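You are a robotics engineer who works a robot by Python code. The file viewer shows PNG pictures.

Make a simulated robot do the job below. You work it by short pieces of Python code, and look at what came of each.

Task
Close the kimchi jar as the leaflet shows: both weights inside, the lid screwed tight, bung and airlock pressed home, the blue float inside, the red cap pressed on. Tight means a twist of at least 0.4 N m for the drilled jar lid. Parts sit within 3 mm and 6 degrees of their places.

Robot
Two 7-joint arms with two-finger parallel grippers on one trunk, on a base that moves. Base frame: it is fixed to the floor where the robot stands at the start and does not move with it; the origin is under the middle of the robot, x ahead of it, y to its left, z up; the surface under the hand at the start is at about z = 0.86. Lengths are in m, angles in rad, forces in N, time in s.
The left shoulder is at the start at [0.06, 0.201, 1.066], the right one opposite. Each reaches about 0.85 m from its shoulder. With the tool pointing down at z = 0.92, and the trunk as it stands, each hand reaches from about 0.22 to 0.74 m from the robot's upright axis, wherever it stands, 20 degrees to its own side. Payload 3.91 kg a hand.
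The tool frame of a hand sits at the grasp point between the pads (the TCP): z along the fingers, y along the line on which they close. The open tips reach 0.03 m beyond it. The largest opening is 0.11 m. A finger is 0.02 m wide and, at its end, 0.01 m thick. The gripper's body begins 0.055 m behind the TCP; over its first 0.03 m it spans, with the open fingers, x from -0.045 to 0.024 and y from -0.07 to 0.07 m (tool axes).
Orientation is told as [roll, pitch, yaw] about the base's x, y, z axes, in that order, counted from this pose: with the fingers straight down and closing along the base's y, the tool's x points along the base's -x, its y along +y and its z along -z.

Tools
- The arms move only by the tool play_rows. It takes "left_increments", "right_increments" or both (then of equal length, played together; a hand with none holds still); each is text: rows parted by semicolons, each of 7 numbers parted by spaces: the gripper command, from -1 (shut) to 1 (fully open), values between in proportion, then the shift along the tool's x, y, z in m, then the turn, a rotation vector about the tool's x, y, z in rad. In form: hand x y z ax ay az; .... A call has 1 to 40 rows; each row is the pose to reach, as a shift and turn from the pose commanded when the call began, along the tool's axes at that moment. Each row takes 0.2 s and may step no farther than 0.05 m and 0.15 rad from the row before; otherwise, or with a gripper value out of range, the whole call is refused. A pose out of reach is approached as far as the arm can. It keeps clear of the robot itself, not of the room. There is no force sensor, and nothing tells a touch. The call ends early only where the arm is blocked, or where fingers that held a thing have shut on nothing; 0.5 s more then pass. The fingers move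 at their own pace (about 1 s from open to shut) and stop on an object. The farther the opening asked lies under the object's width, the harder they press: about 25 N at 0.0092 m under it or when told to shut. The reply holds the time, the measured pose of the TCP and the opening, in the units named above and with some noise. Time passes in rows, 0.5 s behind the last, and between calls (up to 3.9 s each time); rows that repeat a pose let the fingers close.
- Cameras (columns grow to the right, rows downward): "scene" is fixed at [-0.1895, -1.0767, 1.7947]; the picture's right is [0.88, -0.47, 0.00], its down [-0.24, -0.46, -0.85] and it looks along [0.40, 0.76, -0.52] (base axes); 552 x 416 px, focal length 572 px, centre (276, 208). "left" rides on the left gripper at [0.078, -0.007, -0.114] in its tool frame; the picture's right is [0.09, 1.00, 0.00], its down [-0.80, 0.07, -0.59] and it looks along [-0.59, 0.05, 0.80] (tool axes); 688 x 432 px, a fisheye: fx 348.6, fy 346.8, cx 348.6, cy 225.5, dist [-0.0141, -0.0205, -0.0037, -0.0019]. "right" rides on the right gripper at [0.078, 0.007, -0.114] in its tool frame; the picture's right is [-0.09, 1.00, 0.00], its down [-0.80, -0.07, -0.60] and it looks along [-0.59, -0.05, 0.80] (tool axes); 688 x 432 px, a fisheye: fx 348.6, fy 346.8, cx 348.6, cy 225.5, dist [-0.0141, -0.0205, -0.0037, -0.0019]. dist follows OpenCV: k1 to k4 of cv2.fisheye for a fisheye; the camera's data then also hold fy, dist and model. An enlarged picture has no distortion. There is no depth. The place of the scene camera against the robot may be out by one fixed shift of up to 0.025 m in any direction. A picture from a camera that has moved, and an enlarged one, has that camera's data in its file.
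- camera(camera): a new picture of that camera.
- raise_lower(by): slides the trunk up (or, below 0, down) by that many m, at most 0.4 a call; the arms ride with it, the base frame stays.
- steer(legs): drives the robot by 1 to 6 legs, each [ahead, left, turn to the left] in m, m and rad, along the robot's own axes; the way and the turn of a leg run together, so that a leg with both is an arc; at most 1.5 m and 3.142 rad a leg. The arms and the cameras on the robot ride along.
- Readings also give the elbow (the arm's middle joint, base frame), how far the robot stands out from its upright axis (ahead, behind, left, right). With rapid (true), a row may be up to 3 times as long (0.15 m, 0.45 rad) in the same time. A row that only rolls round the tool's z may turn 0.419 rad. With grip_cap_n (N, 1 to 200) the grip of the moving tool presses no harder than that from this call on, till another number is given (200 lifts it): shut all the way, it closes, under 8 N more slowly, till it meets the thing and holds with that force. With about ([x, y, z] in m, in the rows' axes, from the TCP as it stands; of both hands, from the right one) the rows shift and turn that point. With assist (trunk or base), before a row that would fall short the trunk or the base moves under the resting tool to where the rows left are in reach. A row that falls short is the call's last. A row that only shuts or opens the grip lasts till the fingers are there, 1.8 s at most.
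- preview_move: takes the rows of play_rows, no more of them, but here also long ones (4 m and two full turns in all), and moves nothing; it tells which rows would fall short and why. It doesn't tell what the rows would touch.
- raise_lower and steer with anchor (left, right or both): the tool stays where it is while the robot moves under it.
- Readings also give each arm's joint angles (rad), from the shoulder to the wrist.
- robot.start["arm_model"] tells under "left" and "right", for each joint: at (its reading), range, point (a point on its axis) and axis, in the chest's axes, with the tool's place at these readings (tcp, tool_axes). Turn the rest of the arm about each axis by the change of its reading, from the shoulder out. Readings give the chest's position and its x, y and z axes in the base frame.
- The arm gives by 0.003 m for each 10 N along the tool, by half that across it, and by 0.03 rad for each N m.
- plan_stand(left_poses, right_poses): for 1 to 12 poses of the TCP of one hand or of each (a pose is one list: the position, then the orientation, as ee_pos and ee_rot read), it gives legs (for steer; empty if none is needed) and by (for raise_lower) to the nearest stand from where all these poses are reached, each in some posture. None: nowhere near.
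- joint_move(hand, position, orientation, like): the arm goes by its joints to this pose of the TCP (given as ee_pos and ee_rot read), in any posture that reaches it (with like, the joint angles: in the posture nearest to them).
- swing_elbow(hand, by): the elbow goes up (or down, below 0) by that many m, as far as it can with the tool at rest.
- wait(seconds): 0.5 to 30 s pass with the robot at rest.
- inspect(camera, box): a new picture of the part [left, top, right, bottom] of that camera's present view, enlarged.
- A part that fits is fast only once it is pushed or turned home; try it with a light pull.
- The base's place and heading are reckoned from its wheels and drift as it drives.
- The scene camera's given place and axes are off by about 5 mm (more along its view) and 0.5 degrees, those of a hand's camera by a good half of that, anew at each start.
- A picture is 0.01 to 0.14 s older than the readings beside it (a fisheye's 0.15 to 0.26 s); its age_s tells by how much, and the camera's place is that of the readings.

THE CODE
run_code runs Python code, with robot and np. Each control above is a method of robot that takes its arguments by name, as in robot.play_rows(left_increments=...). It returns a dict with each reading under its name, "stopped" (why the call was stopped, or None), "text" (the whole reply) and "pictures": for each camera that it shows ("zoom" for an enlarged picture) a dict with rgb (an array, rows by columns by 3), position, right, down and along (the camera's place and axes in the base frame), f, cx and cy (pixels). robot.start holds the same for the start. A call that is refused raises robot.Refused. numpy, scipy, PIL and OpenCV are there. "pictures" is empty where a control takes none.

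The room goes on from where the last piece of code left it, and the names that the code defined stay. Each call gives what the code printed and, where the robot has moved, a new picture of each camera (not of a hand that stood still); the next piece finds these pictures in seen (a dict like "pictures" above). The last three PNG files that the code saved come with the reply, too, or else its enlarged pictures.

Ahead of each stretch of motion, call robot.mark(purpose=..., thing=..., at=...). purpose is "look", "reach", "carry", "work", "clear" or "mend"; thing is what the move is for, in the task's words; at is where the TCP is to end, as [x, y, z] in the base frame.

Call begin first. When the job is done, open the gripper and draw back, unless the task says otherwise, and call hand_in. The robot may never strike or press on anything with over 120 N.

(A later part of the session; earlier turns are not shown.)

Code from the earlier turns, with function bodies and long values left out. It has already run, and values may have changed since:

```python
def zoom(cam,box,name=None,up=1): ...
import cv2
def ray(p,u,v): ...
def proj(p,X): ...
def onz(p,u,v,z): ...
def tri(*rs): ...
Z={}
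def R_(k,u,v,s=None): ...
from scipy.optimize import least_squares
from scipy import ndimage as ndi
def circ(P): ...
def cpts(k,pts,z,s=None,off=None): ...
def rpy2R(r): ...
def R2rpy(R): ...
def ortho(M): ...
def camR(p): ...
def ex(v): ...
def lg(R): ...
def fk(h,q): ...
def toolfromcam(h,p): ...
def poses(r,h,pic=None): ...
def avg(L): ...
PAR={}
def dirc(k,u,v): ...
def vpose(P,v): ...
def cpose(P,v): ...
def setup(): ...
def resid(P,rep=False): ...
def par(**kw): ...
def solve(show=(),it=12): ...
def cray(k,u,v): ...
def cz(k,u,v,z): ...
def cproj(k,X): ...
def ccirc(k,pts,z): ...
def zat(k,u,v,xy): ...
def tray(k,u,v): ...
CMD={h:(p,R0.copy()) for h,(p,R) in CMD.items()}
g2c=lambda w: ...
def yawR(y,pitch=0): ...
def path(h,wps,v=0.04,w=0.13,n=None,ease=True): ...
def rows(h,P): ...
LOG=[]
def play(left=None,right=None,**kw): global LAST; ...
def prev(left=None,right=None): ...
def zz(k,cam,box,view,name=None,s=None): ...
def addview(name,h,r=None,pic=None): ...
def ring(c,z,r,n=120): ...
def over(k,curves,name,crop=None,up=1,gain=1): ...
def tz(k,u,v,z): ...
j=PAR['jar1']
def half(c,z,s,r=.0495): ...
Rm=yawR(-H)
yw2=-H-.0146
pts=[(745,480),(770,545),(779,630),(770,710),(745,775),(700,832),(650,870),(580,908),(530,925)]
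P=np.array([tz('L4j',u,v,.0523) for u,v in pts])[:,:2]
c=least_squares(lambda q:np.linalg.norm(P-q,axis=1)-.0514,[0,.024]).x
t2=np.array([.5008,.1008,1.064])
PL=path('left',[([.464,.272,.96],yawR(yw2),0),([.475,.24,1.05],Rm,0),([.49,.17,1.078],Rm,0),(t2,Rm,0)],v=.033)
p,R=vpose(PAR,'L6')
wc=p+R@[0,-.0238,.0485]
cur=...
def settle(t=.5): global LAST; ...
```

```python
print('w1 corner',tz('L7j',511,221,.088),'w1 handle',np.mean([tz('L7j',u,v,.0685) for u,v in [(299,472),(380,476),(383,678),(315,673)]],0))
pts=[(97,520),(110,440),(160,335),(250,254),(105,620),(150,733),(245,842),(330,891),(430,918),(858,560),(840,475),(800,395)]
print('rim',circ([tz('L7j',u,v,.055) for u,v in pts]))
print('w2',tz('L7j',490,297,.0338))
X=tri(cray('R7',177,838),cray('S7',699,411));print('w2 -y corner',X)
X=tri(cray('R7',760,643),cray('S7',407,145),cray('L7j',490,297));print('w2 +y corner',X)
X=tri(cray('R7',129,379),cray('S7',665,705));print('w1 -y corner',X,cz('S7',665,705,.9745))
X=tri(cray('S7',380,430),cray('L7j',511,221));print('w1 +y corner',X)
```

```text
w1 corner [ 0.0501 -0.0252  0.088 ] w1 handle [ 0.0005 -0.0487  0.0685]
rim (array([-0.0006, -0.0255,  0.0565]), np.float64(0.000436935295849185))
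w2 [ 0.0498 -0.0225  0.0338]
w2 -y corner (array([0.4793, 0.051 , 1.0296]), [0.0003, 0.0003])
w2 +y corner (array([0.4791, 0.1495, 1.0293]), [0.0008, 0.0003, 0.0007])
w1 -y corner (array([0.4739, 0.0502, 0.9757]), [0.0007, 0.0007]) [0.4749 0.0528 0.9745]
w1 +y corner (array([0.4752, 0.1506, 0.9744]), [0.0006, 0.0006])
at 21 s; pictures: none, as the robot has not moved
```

```python
PL=[(np.array(p),Rm,0) for p in [[.4995,.1005,1.062],[.4995,.1005,1.055],[.4995,.1005,1.044],[.4998,.1005,1.031],[.4999,.1005,1.022],[.4999,.1005,1.014],[.4999,.1005,1.0095]]]
r=play(left=PL)
settle()
addview('L8','left')
zz('S8','scene',[260,180,320,230],'S','b.png')
zz('R8','right',[255,75,445,255],'R2','a.png')
zz('L8j','left',[170,20,440,265],'L8','c.png');
```

```text
rows 7 t 22.8 stopped None
  left cmd [0.4999 0.1005 1.0095] [ 0.      0.     -1.5708] open 0.0115 q [0.007, 0.681, 0.508, 1.513, -0.668, 1.257, -0.855]
     err mm [-0.9 -1.5 -1.1] mrad [3.  3.  0.8]
     err mm [-2.  -2.8  1.5] mrad [ 1.7  0.4 -0.8]
t 23.3
  left open 0.0115 q [0.007, 0.681, 0.508, 1.513, -0.668, 1.258, -0.857]
     err mm [-1.1 -1.5 -1.1] mrad [3.  3.  0.8]
     err mm [-2.3 -2.7  1.4] mrad [ 2.3  1.2 -2.8]
     err mm [-0.8 -0.6  0.3] mrad [3.  1.5 0.1]
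  right open 0.11 q [0.478, 1.201, 1.108, 2.477, -2.861, 1.145, 1.686]
     err mm [-1.7 -1.6  1.2] mrad [-1.   0.1 -2. ]
     err mm [-2.8 -0.8  1.7] mrad [ 0.8 -2.3 -1.3]
     err mm [-2.7  0.   1. ] mrad [ 0.6 -1.3 -1.2]
at 23 s; pictures: scene, left, b.png, a.png, c.png
```

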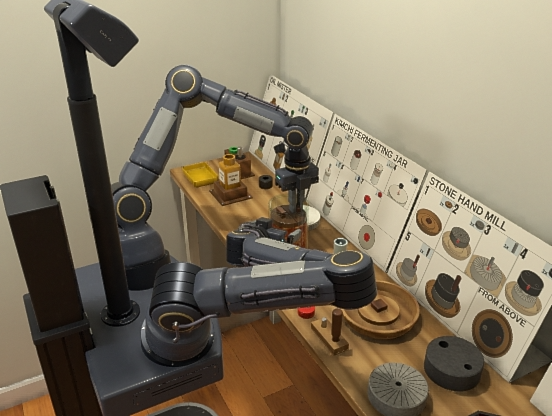

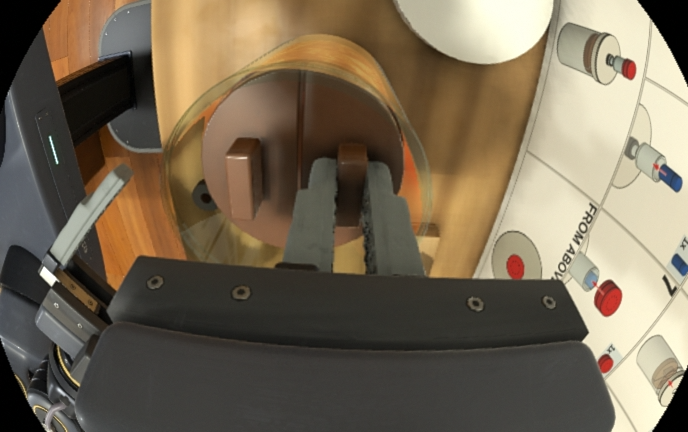

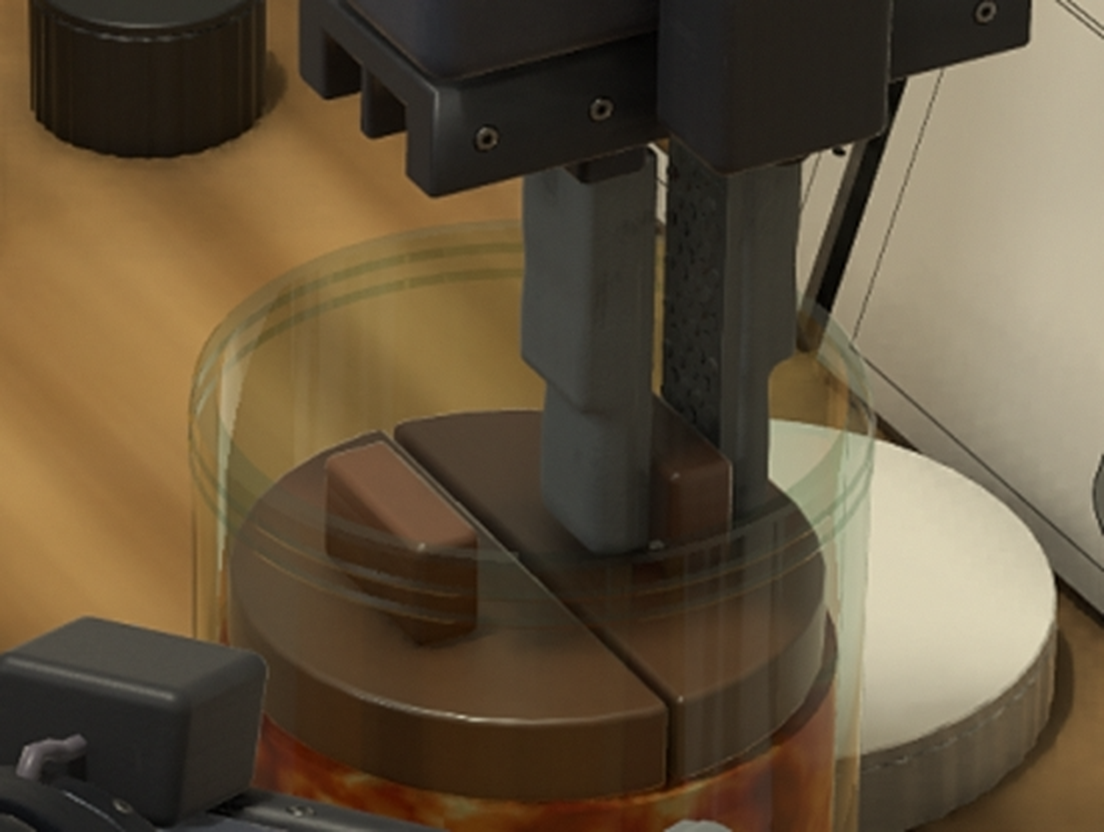

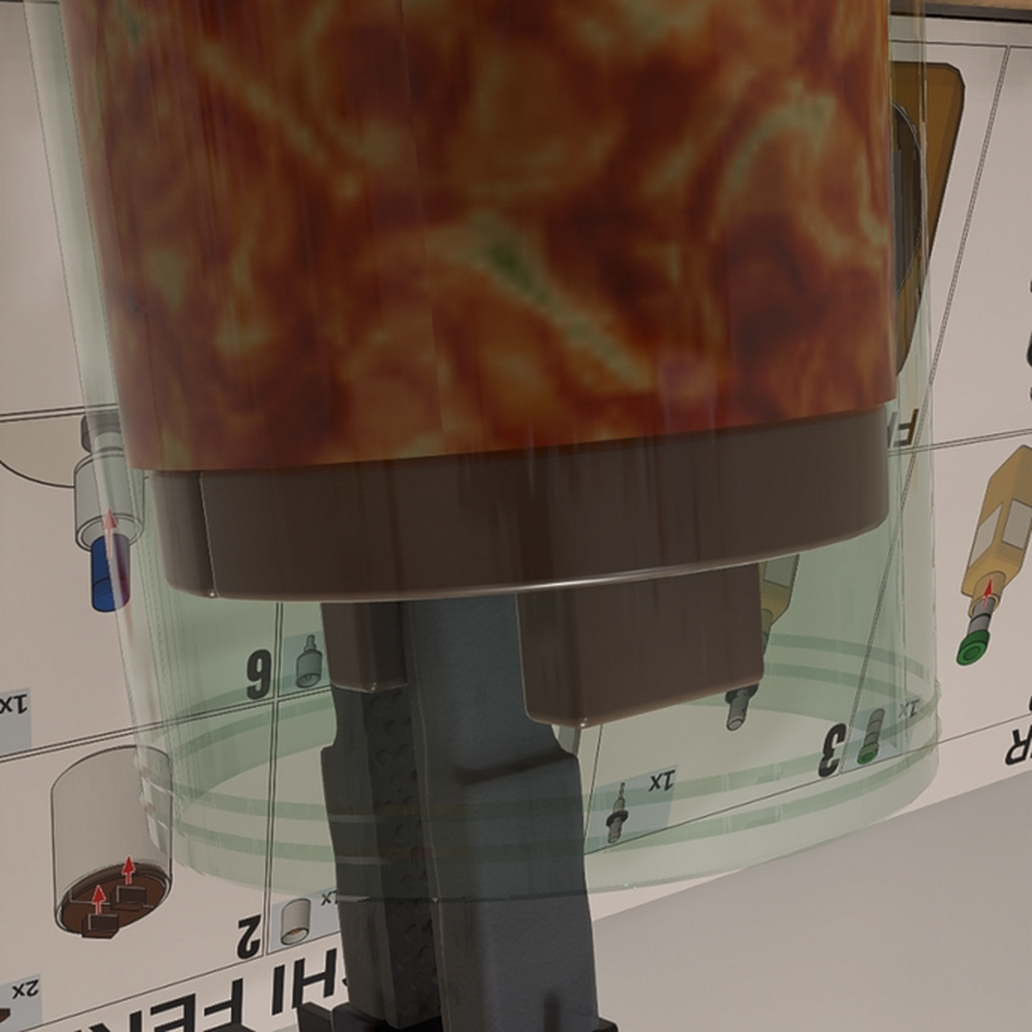

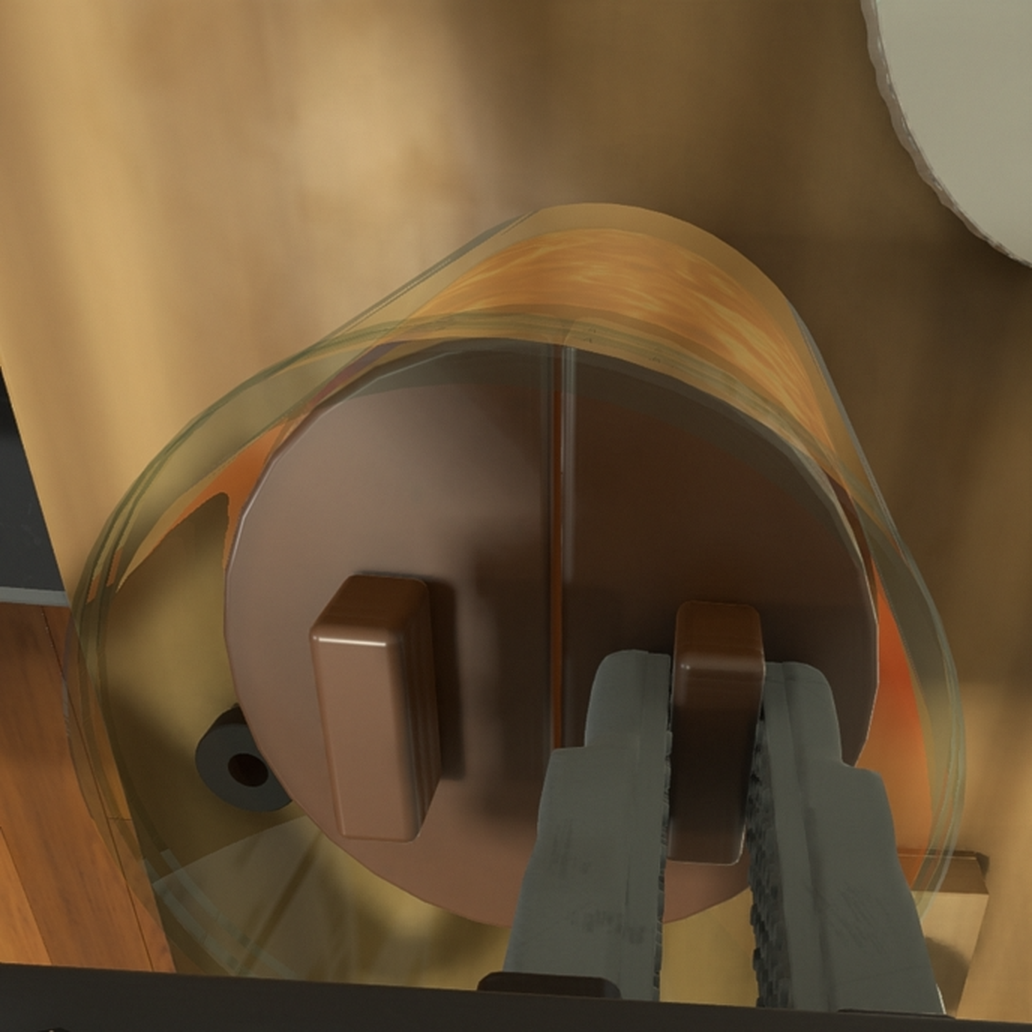

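```python
robot.mark(purpose='clear',thing='second weight',at=[.499,.102,1.055])
PL=[(np.array(p),Rm,g) for p,g in [([.4999,.1005,1.0105],.018),([.4999,.1005,1.0105],.018),([.4997,.1005,1.012],.018),([.499,.1005,1.024],.018),([.499,.1005,1.042],.018),([.4995,.102,1.056],.018)]]
r=play(left=PL)
yl=np.radians(120);RL=yawR(yl);lid=PAR['lidhole'][:2]
gl=np.r_[lid,.8945]-RL[:,0]*.047
robot.mark(purpose='reach',thing='jar lid',at=list(gl+RL[:,0]*.011))
PL=path('left',[([.515,.15,1.08],yawR(-.5),.045),([.545,.225,1.045],yawR(.9),.09),(gl+[0,0,.05],yawR(yl-.06),.11),(gl,RL,.11)],v=.025,w=.146)
print(len(PL));prev(left=PL)
r=play(left=PL)
settle()
addview('L9','left')
```

```text
rows 6 t 25.1 stopped None
  left cmd [0.4995 0.102  1.056 ] [ 0.      0.     -1.5708] open 0.0186 q [-0.002, 0.637, 0.555, 1.438, -0.639, 1.381, -0.88]
     err mm [ 0.2 -3.   0.7] mrad [ 3.   5.  -1.2]
     err mm [-2.1 -3.5  0.6] mrad [ 2.   3.  -2.6]
28
every row is in reach
rows 28 t 31.2 stopped None
  left cmd [0.5556 0.2516 0.8945] [0.     0.     2.0944] open 0.1099 q [-0.068, 0.813, -0.218, 1.401, -0.237, 0.925, 2.152]
     err mm [-1.2 -2.  -1.1] mrad [-0.4  6.7 -4.4]
     err mm [-1.  -2.5  2.7] mrad [-2.1  1.7 -3.3]
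t 31.7
  left open 0.1099 q [-0.066, 0.813, -0.218, 1.401, -0.237, 0.925, 2.15]
     err mm [-1.2 -1.5 -1.2] mrad [-0.4  6.7 -4.4]
     err mm [-1.2 -1.6  2.4] mrad [-2.1  2.4 -3.5]
     err mm [-0.9 -0.7  0.9] mrad [ 0.4  4.2 -6.9]
  right open 0.11 q [0.478, 1.199, 1.108, 2.477, -2.859, 1.145, 1.686]
     err mm [-1.7 -1.5  1.2] mrad [-1.3 -0.1 -2. ]
     err mm [-2.4 -1.   1.8] mrad [-0.9 -2.  -2.4]
     err mm [-2.7  0.1  1. ] mrad [ 0.5 -1.3 -1.3]
at 32 s; pictures: scene, left
```

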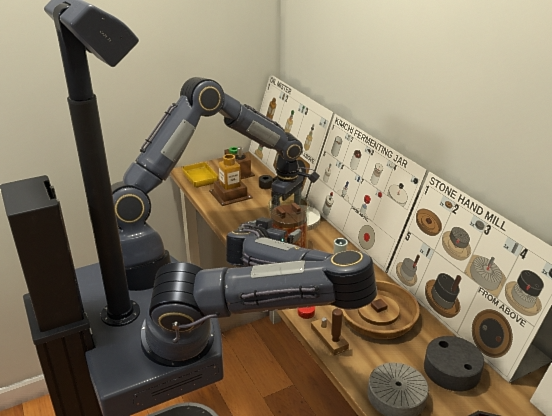

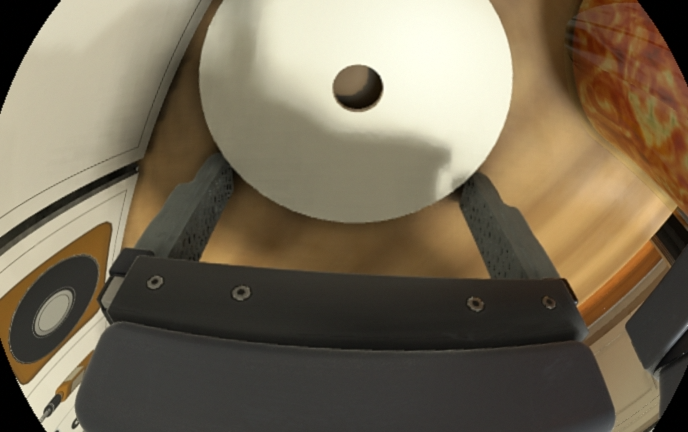

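```python
zz('L9','left',[185,0,530,240],'L9')
def edges(k,c,z,r,frame='tool',band=.003,n=120,sign=0,chan=None,arc=None,minstr=6):
    """subpixel strongest edges along radial profiles of a predicted circle; returns pixel pts (display scale)"""
    p=Z[k];im=p['rgb'].astype(float);out=[]
    g=[ndi.gaussian_filter(im[...,i],.8) for i in range(3)] if chan is None else [ndi.gaussian_filter(im@np.array(chan,float),.8)]
    for a in (np.linspace(0,2*np.pi,n,endpoint=False) if arc is None else np.radians(np.linspace(*arc,n))):
        rr=np.linspace(r-band,r+band,121);X=np.c_[c[0]+rr*np.cos(a),c[1]+rr*np.sin(a),np.full(121,z)]
        if frame=='tool': pp,R=vpose(PAR,p['view']);X=pp+X@R.T
        uv=cproj(k,X)/p['s']
        if uv.min()<2 or uv[:,0].max()>im.shape[1]-2 or uv[:,1].max()>im.shape[0]-2: continue
        D=np.array([ndi.gaussian_filter1d(ndi.map_coordinates(x,[uv[:,1]-.5,uv[:,0]-.5],order=1),max(1,.6*120/np.linalg.norm(uv[0]-uv[-1])),order=1) for x in g])*120/np.linalg.norm(uv[0]-uv[-1])
        d=np.linalg.norm(D,axis=0) if sign==0 else sign*D.sum(0)
        i=np.argmax(d)
        if d[i]>minstr and 2<i<118: out.append(uv[i]*p['s'])
    return np.array(out)
def rcirc(P,r=None,tol=4e-4):
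    P=np.array(P)[:,:2];m=np.ones(len(P),bool)
    for it in range(4):
        q,_=circ(P[m])
        if r: q=np.r_[least_squares(lambda x:np.linalg.norm(P[m]-x,axis=1)-r,q[:2],loss='soft_l1',f_scale=2e-4).x,r]
        e=np.linalg.norm(P-q[:2],axis=1)-q[2];m=np.abs(e)<max(tol,np.median(np.abs(e))*1.5)
    return q,round(float(e[m].std()),5),int(m.sum()),len(P)
zl=.0145
c=tz('L9',*cproj('L9',PAR['lidhole'])[0],zl);print(c)
E=edges('L9',c,zl,.0605,band=.004);Eh=edges('L9',c,zl,.0093,sign=-1)
for z in [.0135,.0145,.0155]: print(z,rcirc([tz('L9',u,v,z+.001) for u,v in E]),rcirc([tz('L9',u,v,z) for u,v in Eh]))
over('L9',[[cz('L9',u,v,.88) for u,v in np.r_[E,Eh]]],'a.png')
zz('L9a','left',[185,125,275,215],'L9','b.png');
```

```text
[ 0.0465 -0.0017  0.0145]
0.0135 (array([ 0.0468, -0.0012,  0.0608]), 8e-05, 100, 100) (array([0.0428, 0.001 , 0.0092]), 0.00083, 20, 28)
0.0145 (array([ 0.0465, -0.0012,  0.0613]), 8e-05, 100, 100) (array([0.0425, 0.0011, 0.0092]), 0.00083, 20, 28)
0.0155 (array([ 0.0463, -0.0011,  0.0618]), 8e-05, 100, 100) (array([0.0422, 0.0012, 0.0093]), 0.00084, 20, 28)
at 32 s; pictures: a.png, b.png
```

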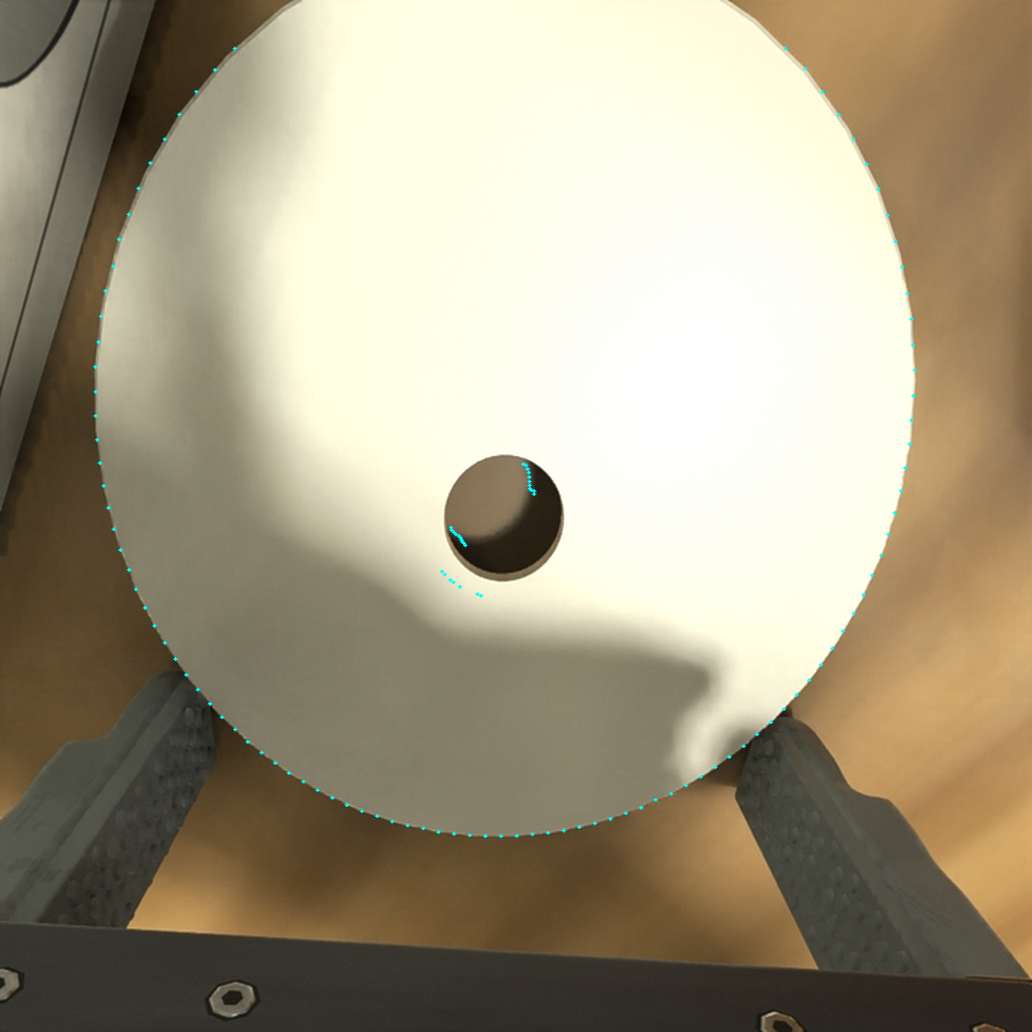

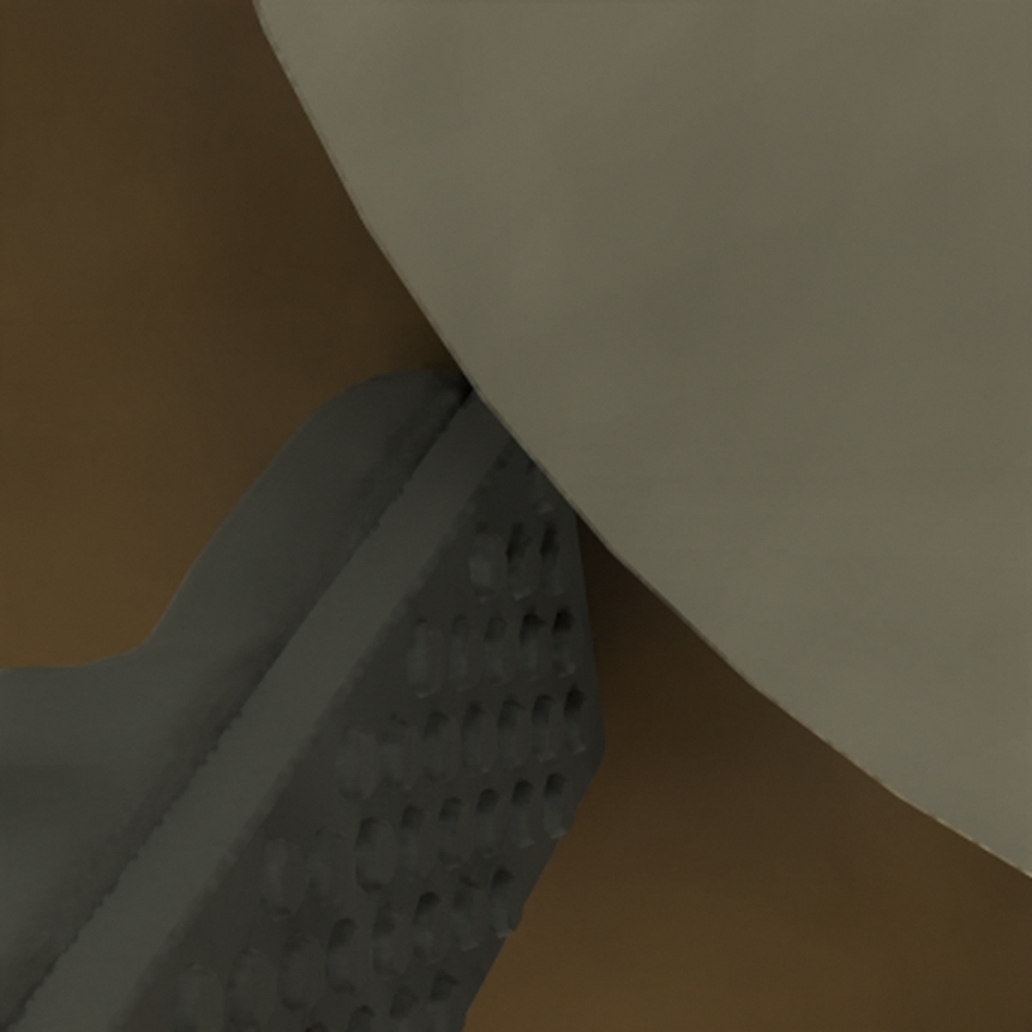

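```python
gl2=gl+RL@[.012,-.0012,0]
PL=[(gl+RL@[.006,-.0012,0],RL,.11),(gl+RL@[.0105,-.0012,0],RL,.11),(gl2,RL,.11),(gl2,RL,.098),(gl2,RL,.098)]
r=play(left=PL,grip_cap_n=15)
def lidpos(k,c0=(.036,0),z=.0155,name=None):
    zz(k,'left',[185,0,530,240],'L9',name)
    E=edges(k,c0,z,.061,band=.005);q=rcirc([tz(k,u,v,z) for u,v in E]);print('lid in tool',q);return q[0]
lidpos('L10')
settle(1.0)
lidpos('L10',name='a.png');
```

```text
rows 5 t 33.6 stopped None
  left cmd [0.5626 0.2418 0.8945] [0.     0.     2.0944] open 0.1076 q [-0.084, 0.834, -0.218, 1.374, -0.234, 0.941, 2.166]
     err mm [-0.9 -0.6 -0.5] mrad [-0.4  6.7 -4.4]
     err mm [-2.2 -1.7  2.3] mrad [ 0.2  5.6 -4.7]
lid in tool (array([ 0.0367, -0.0001,  0.0613]), 9e-05, 120, 120)
t 34.6
  left open 0.1075 q [-0.084, 0.834, -0.218, 1.374, -0.234, 0.941, 2.166]
     err mm [-0.9 -0.5 -0.5] mrad [-0.4  6.7 -4.4]
     err mm [-2.2 -1.7  2.3] mrad [ 0.2  5.6 -4.7]
     err mm [-0.2 -0.4  1.3] mrad [ 0.4  6.7 -4.5]
  right open 0.11 q [0.478, 1.199, 1.108, 2.477, -2.859, 1.145, 1.686]
     err mm [-1.7 -1.5  1.3] mrad [-1.3 -0.1 -2. ]
     err mm [-2.3 -1.   1.8] mrad [-0.9 -2.  -2.4]
     err mm [-2.7  0.1  1. ] mrad [ 0.4 -1.3 -1.3]
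lid in tool (array([ 0.0366, -0.0001,  0.0612]), 9e-05, 120, 120)
at 35 s; pictures: scene, left, a.png
```

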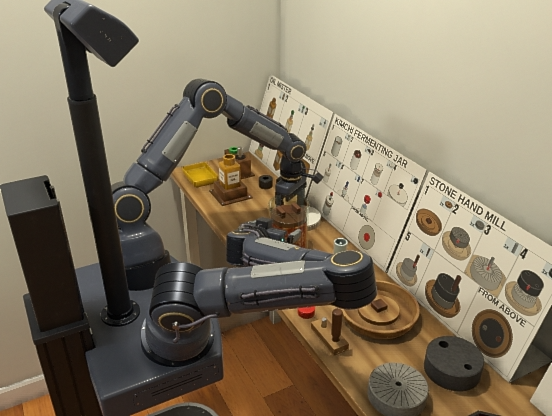

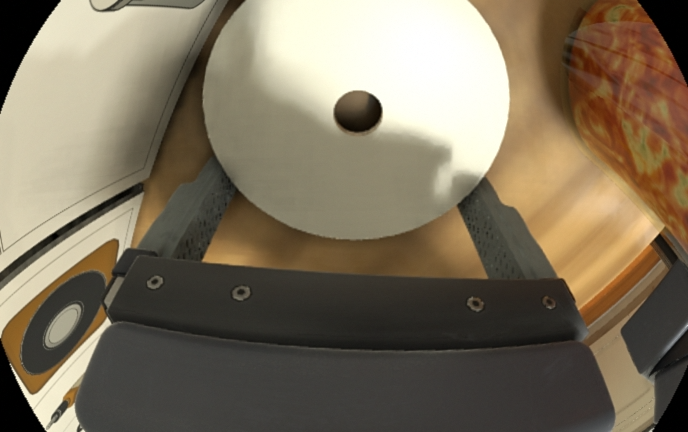

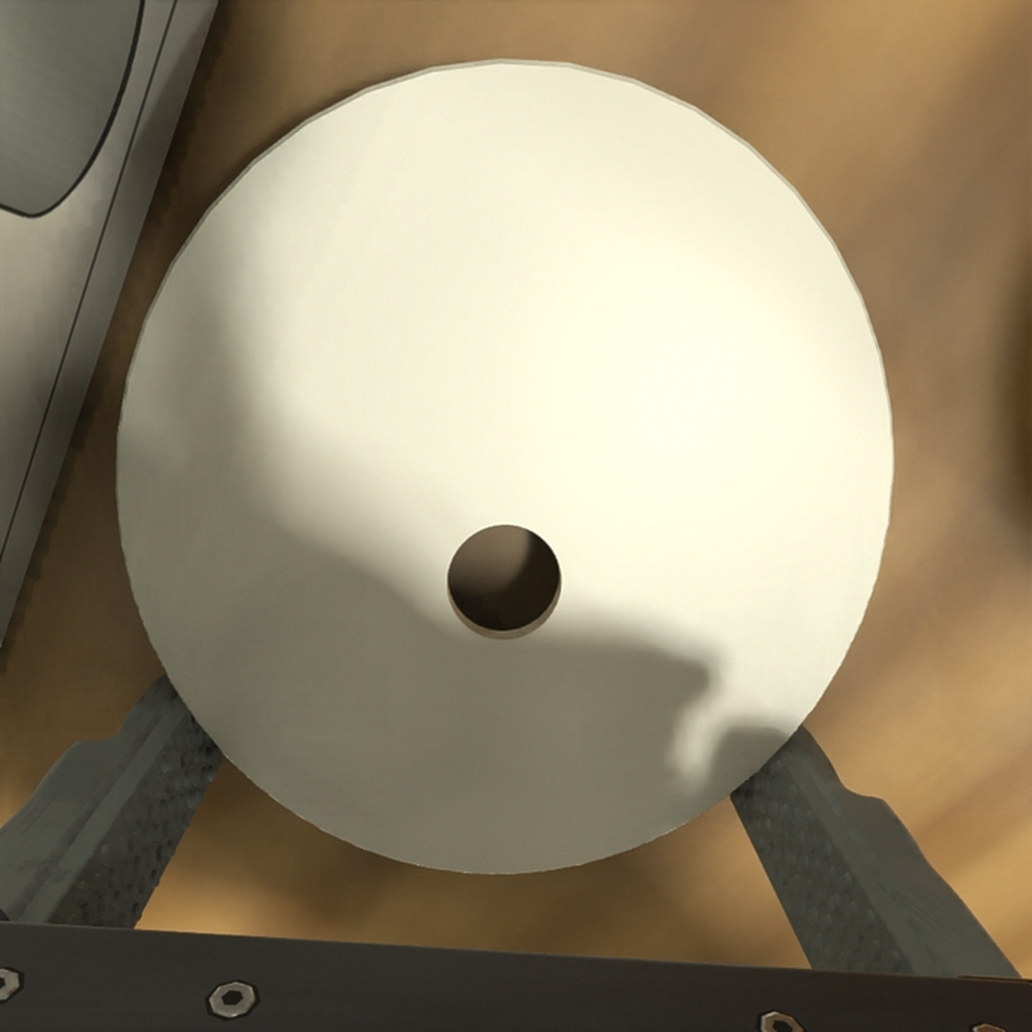

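```python
tl=np.array([.4758,.1000,1.050])-RL[:,0]*.0366
robot.mark(purpose='carry',thing='jar lid',at=[tl[0],tl[1],1.03])
r=play(left=[(gl2+[0,0,.004],RL,.098),(gl2+[0,0,.014],RL,.098)])
q=lidpos('L11',name='a.png')
if abs(q[0]-.0366)<.001 and abs(q[2]-.0612)<.0008 and r['left_gripper_width']>.1065:
    PL=path('left',[(gl2+[-.002,0,.07],RL,.098),(gl2+[-.012,-.01,.15],RL,.098),(tl+[.04,.045,.022],RL,.098),(tl+[.002,.002,.006],RL,.098),(tl,RL,.098)],v=.022)
    r=play(left=PL)
    settle()
    addview('L12','left')
    lidpos('L12',name='c.png');Z['L12']['view']='L12'
    zz('S12','scene',[260,180,320,230],'S','b.png')
    zz('R12','right',[265,130,455,270],'R2','a.png')
```

```text
rows 2 t 35.4 stopped None
  left cmd [0.5626 0.2418 0.9085] [0.     0.     2.0944] open 0.1075 q [-0.094, 0.812, -0.22, 1.367, -0.23, 0.97, 2.166]
     err mm [-1.1 -1.4  0.4] mrad [-0.4  6.7 -4.4]
     err mm [-1.7 -1.8  1.8] mrad [-1.   4.2 -1.6]
lid in tool (array([ 0.0366, -0.0001,  0.0613]), 8e-05, 120, 120)
rows 14 t 38.7 stopped None
  left cmd [0.4575 0.1317 1.05  ] [0.     0.     2.0944] open 0.1075 q [-0.456, 0.445, -0.178, 1.639, -0.278, 1.185, 2.503]
     err mm [-1.8 -0.9  0.3] mrad [ 0.5  7.2 -4.4]
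     err mm [-2.4 -2.2  1.1] mrad [ 0.6  4.9 -4. ]
t 39.2
  left open 0.1075 q [-0.456, 0.445, -0.178, 1.639, -0.278, 1.187, 2.503]
     err mm [-1.7 -1.   0.4] mrad [ 0.5  7.2 -4.4]
     err mm [-2.8 -2.2  1.1] mrad [ 1.3  6.8 -4. ]
     err mm [-1.4 -1.6 -0.8] mrad [-0.4  7.  -5.3]
  right open 0.11 q [0.476, 1.197, 1.11, 2.475, -2.855, 1.143, 1.686]
     err mm [-1.4 -1.4  1.5] mrad [-0.6 -0.9 -2. ]
     err mm [-2.5 -0.7  2.2] mrad [-0.7 -2.  -1.8]
     err mm [-2.4  0.2  1.2] mrad [ 0.7 -1.4 -1.3]
lid in tool (array([ 0.0367, -0.0001,  0.0613]), 9e-05, 118, 120)
at 39 s; pictures: scene, left, c.png, b.png, a.png
```

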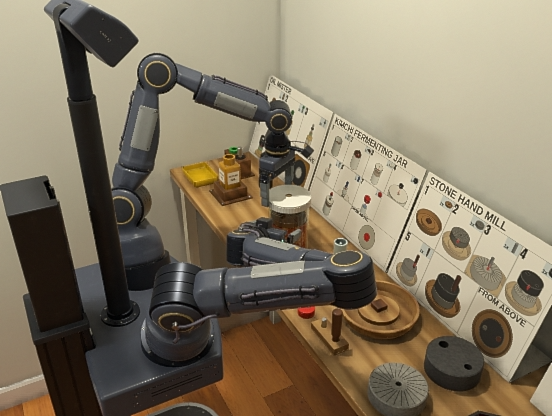

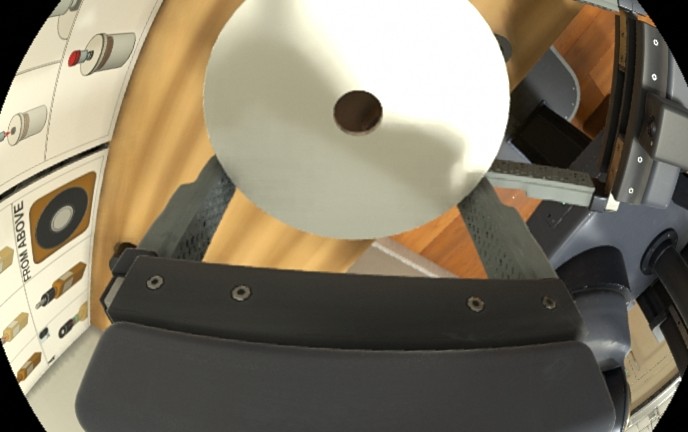

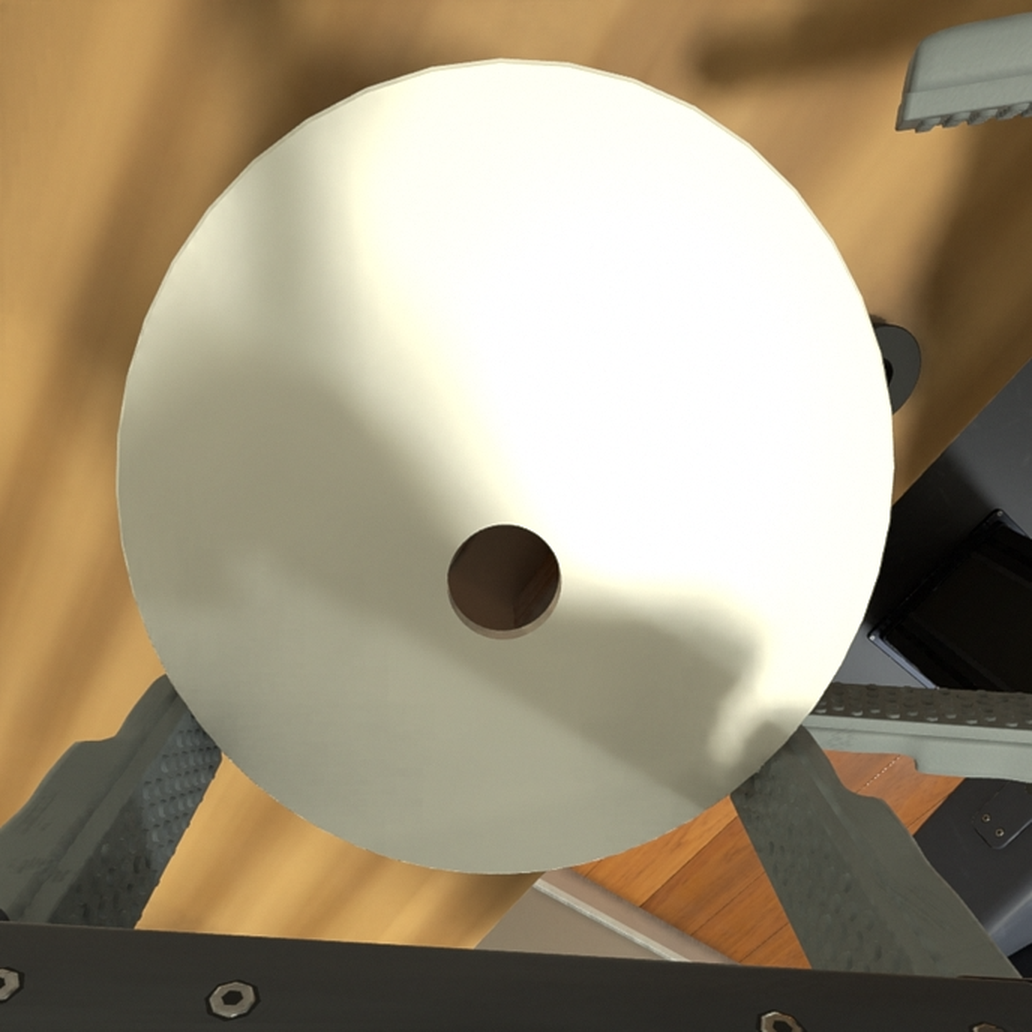

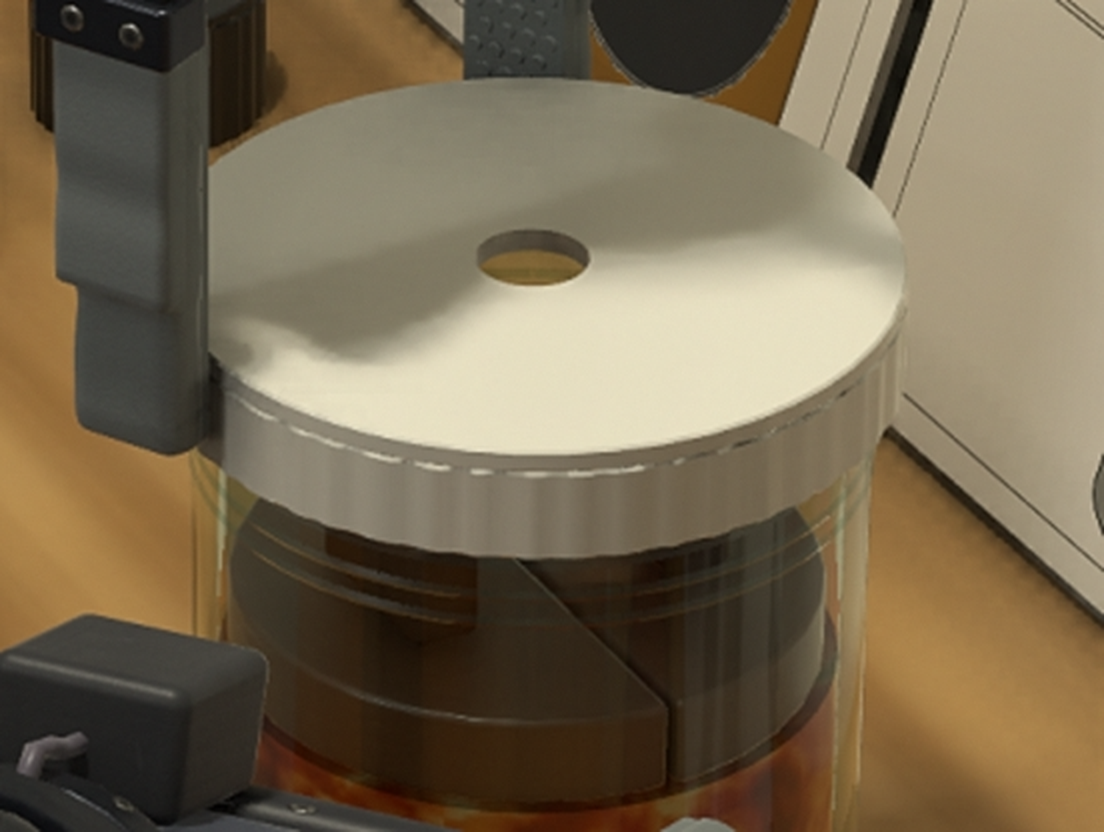

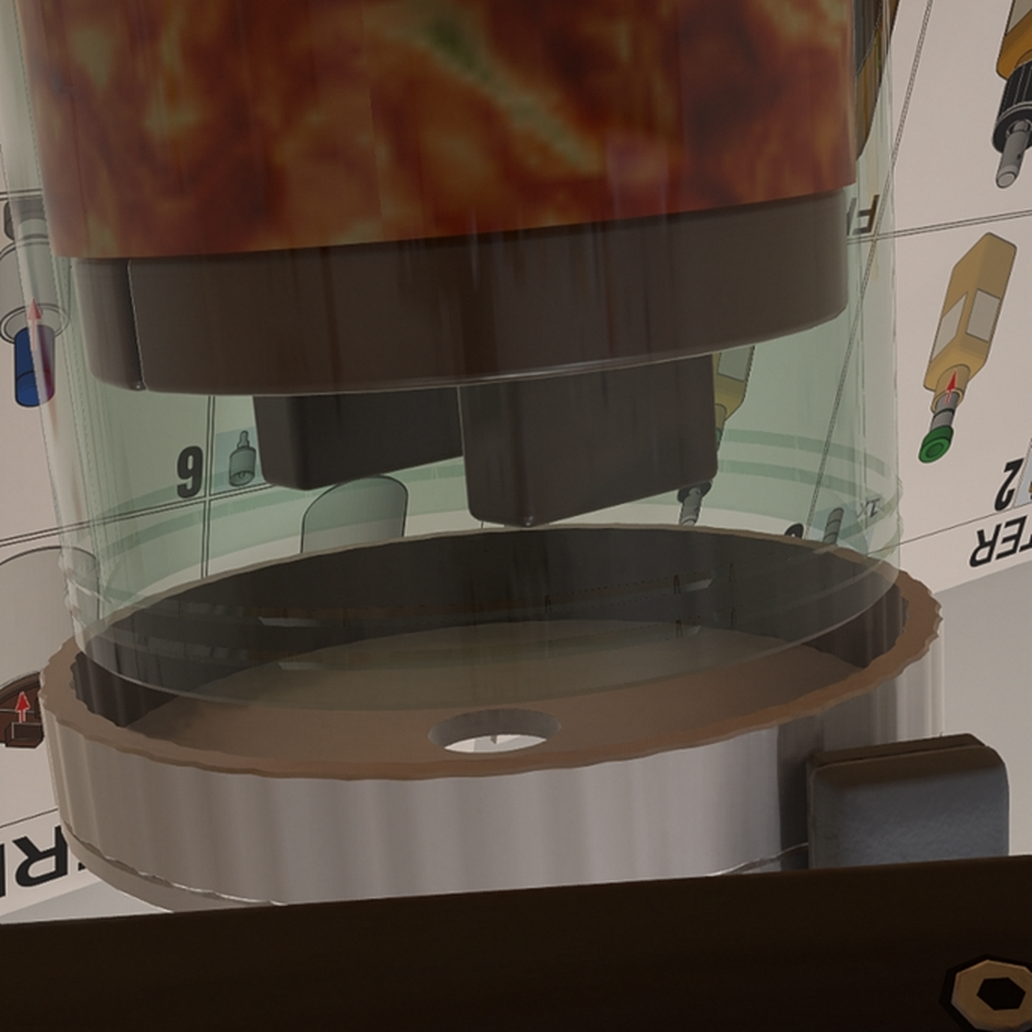

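```python
def cres(k,pts,c,z,r,P=None):
    o,R=cpose(P or PAR,Z[k]['view']);pts=np.array(pts,float);d=dirc(k,pts[:,0],pts[:,1])@R.T
    X=ring(c,z,r,1441)-o;out=[]
    for di in d:
        w=X-np.outer(X@di,di);n=np.linalg.norm(w,axis=1);i=np.argmin(n)
        t=w[(i+1)%1440]-w[(i-1)%1440];nn=np.cross(di,t);nn/=np.linalg.norm(nn);out.append(w[i]@nn)
    return np.array(out)
def sres(k,pts,c,r):
    out=[]
    for u,v in pts:
        o,d=cray(k,u,v);n=np.array([-d[1],d[0]]);n/=np.linalg.norm(n);out.append(abs((np.array(c[:2])-o[:2])@n)-r)
    return np.array(out)
def lat(k,u,v,c):
    o,d=cray(k,u,v);n=np.array([-d[1],d[0]]);n/=np.linalg.norm(n);return -(np.array(c[:2])-o[:2])@n
print('R lateral: kimchi',lat('R12',55,255,j),lat('R12',855,180,j),'thread',lat('R12',64,590,j),lat('R12',903,525,j),'lid in',lat('R12',72,675,j),lat('R12',907,610,j),'out',lat('R12',40,692,j),lat('R12',943,617,j))
print('S lateral: thread',lat('S8',189,450,j),lat('S8',875,425,j),'hole',lat('S12',533,257,j),'lid r',lat('S12',905,262,j))
El=edges('S12',j,1.035,.0608,'w',band=.003,arc=(-30,110),n=30)
f=lambda x:np.r_[cres('R12',[(72,675),(907,610),(300,557),(520,531),(700,531),(820,553),(100,714),(880,657)],x[:2],x[2],x[3]),
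  cres('R12',[(40,692),(943,617),(110,752),(200,772),(340,780),(500,772),(640,755),(780,724),(890,680)],x[:2],x[2],x[4]),
  cres('S12',[(476,258),(533,229),(590,256),(533,286)],x[:2],x[2]+x[5],x[6]),cres('S12',El,x[:2],x[2]+x[5]-.0005,x[7]),
  cres('S12',[(260,500),(400,548),(540,559),(680,540),(810,491)],x[:2],x[2],x[4])]
s=least_squares(f,[*j,1.016,.057,.0614,.019,.0093,.0608],x_scale=1e-3,diff_step=1e-4);print(s.x,np.round(s.fun*1e3,1))
f=lambda x:np.r_[cres('R12',[(78,645),(120,678),(200,703),(300,713),(430,710),(560,697),(680,676),(790,643),(860,607),(899,565)],x[:2],x[2],x[3]),
  cres('S2jar',[(220,224),(330,186),(440,177),(560,189),(715,262)],x[:2],x[2],x[3]),sres('S8',[(189,450),(875,425)],x[:2],x[4]),sres('R12',[(64,590),(903,525)],x[:2],x[4])]
s2=least_squares(f,[*j,1.01,.0555,.0562],x_scale=1e-3,diff_step=1e-4);print(s2.x,np.round(s2.fun*1e3,1))
p,R=vpose(PAR,'L12');print(p+R@[.0367,0,.0335])
```

```text
R lateral: kimchi -0.052047537769768275 0.05042511594115942 thread -0.0570292480425599 0.055553885967788826 lid in -0.05763576427153032 0.05589822398262759 out -0.062039859455698544 0.060435396157087144
S lateral: thread 0.056529198649147426 -0.05617453450133782 hole 0.00023041854653761153 lid r -0.060167382080762395
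[0.4747 0.0981 1.0149 0.0566 0.0607 0.0204 0.0093 0.0614] [ 0.6 -0.6  1.1  0.5  0.6  0.  -0.2 -0.5  0.8 -0.2  0.9  0.6  0.2 -0.1
 -0.1 -0.1 -0.  -0.1 -0.   0.1  0.   0.8  0.6 -1.7  0.8  0.6 -1.1 -0.3
  0.6 -0.   0.4  0.3  0.3  0.3 -0.1  0.2  0.1  0.   0.1  0.   0.   0.
 -0.  -0.1 -0.1 -0.1 -0.  -0.1 -1.5 -0.3 -0.1  0.3  1.   1.2]
[0.4759 0.0987 1.0093 0.0556 0.0563] [ 0.3  0.1  0.5  0.5  0.2 -0.1 -0.3 -0.7 -1.2  0.   0.1 -0.5 -0.4 -0.4
  0.4  0.7 -0.7  0.2 -0.2]
[0.4739 0.0985 1.0162]
at 39 s; pictures: none, as the robot has not moved
```

```python
tl2=tl+[.0005,.0004,0]
r=play(left=[(tl2+[0,0,-d],RL,.098) for d in [.002,.006,.010,.0135]])
settle()
lidpos('L13')
zz('S13','scene',[260,180,320,230],'S','b.png')
zz('R13','right',[265,130,455,270],'R2','a.png');
```

```text
rows 4 t 40.4 stopped None
  left cmd [0.458  0.1321 1.0365] [0.     0.     2.0944] open 0.1075 q [-0.447, 0.463, -0.183, 1.66, -0.279, 1.147, 2.503]
     err mm [-0.6 -1.9  0.3] mrad [ 0.5  7.2 -4.4]
     err mm [-2.5 -1.9  0.6] mrad [ 2.   8.1 -2.2]
t 40.9
  left open 0.1075 q [-0.449, 0.459, -0.183, 1.665, -0.279, 1.138, 2.505]
     err mm [-0.7 -1.8  0.3] mrad [-4.5 -0.3 -0.4]
     err mm [-2.6 -2.7  0.9] mrad [-2.1  0.4 -2.1]
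     err mm [-1.5 -1.1 -0.6] mrad [-1.9  1.3 -1.7]
  right open 0.11 q [0.476, 1.197, 1.11, 2.475, -2.855, 1.141, 1.686]
     err mm [-1.4 -1.3  1.4] mrad [-1.3 -0.1 -2. ]
     err mm [-2.7 -0.2  2.2] mrad [-0.4 -1.4  0.1]
     err mm [-2.4  0.3  1.1] mrad [ 0.6 -1.2 -1.1]
lid in tool (array([ 0.0367, -0.0001,  0.0613]), 9e-05, 119, 120)
at 41 s; pictures: scene, left, b.png, a.png
```

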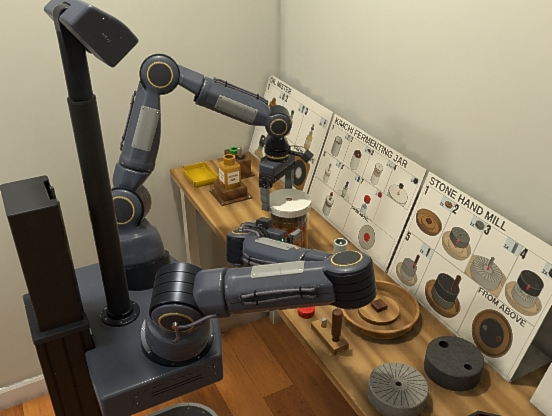

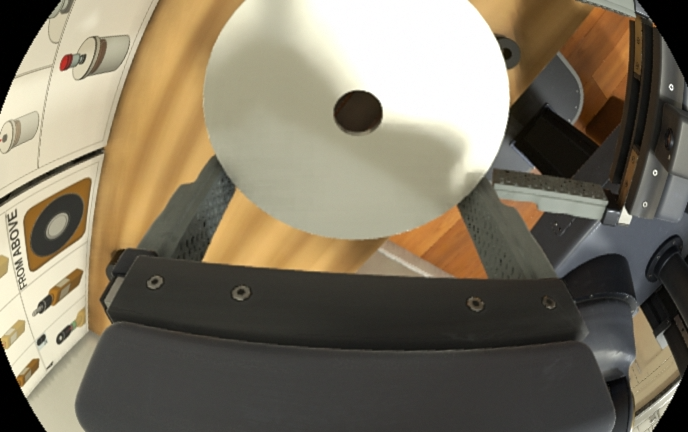

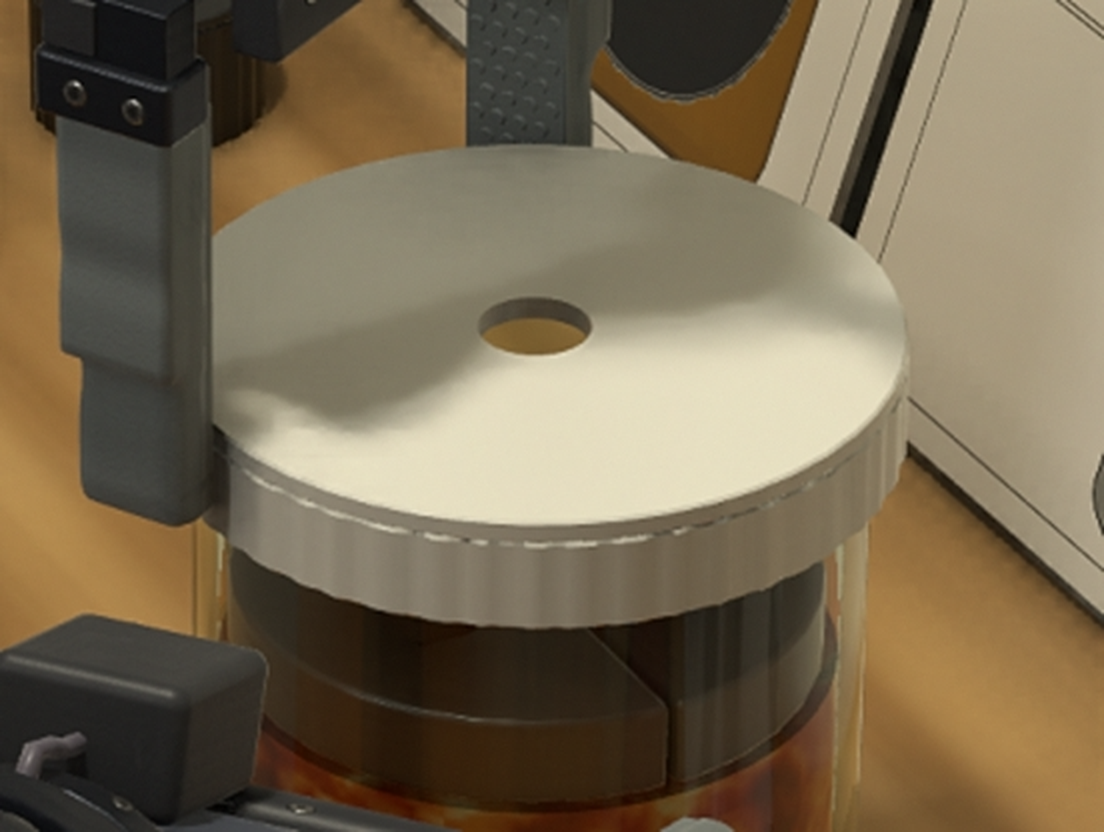

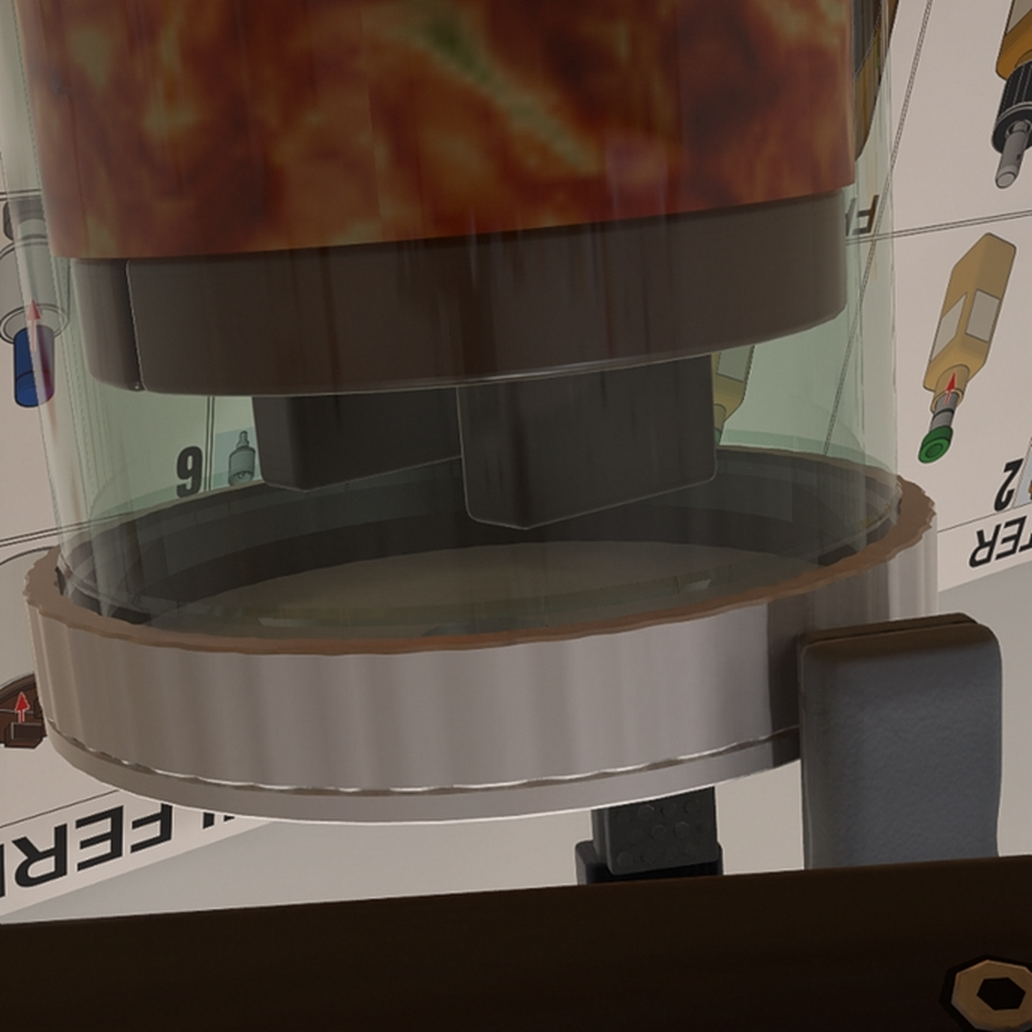

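```python
r=play(left=[(tl2+[0,0,-d],RL,.098) for d in [.0165,.019]])
settle()
lidpos('L14')
zz('S14','scene',[260,180,320,230],'S','b.png')
zz('R14','right',[265,130,455,270],'R2','a.png');
def lidz(k,z0):
    E=edges(k,j,z0,.0608,'w',band=.005,arc=(-10,45),n=20)
    return least_squares(lambda x:cres(k,E,[.4752,.0985],x[0],.0612),[z0],diff_step=1e-4,loss='soft_l1',f_scale=2e-4).x
print(lidz('S12',1.035),lidz('S13',1.022),lidz('S14',1.018))
```

```text
rows 2 t 41.4 stopped None
  left cmd [0.458  0.1321 1.031 ] [0.     0.     2.0944] open 0.1074 q [-0.443, 0.461, -0.183, 1.665, -0.276, 1.133, 2.498]
     err mm [-0.9 -0.7  4.9] mrad [-6.3  1.  -4.4]
     err mm [-2.1 -1.3  3.6] mrad [-5.6 -0.2 -2.7]
t 41.9
  left open 0.1074 q [-0.443, 0.461, -0.183, 1.663, -0.276, 1.133, 2.498]
     err mm [-0.9 -0.7  4.9] mrad [-6.3  1.  -4.4]
     err mm [-1.6 -1.4  4. ] mrad [-6.1 -2.1 -2.2]
     err mm [-1.   0.   3.3] mrad [-6.9  0.1 -4. ]
  right open 0.11 q [0.478, 1.199, 1.11, 2.473, -2.857, 1.14, 1.684]
     err mm [-1.8 -1.3  1.3] mrad [ 1.4 -4.4 -2.8]
     err mm [-2.5 -0.1  0.5] mrad [ 0.1 -3.1 -0.9]
     err mm [-2.8  0.3  1. ] mrad [ 0.6 -1.4 -1.2]
lid in tool (array([ 0.0367, -0.0001,  0.0612]), 0.0001, 119, 120)
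[1.0343] [1.022] [1.0204]
at 42 s; pictures: scene, b.png, a.png
```

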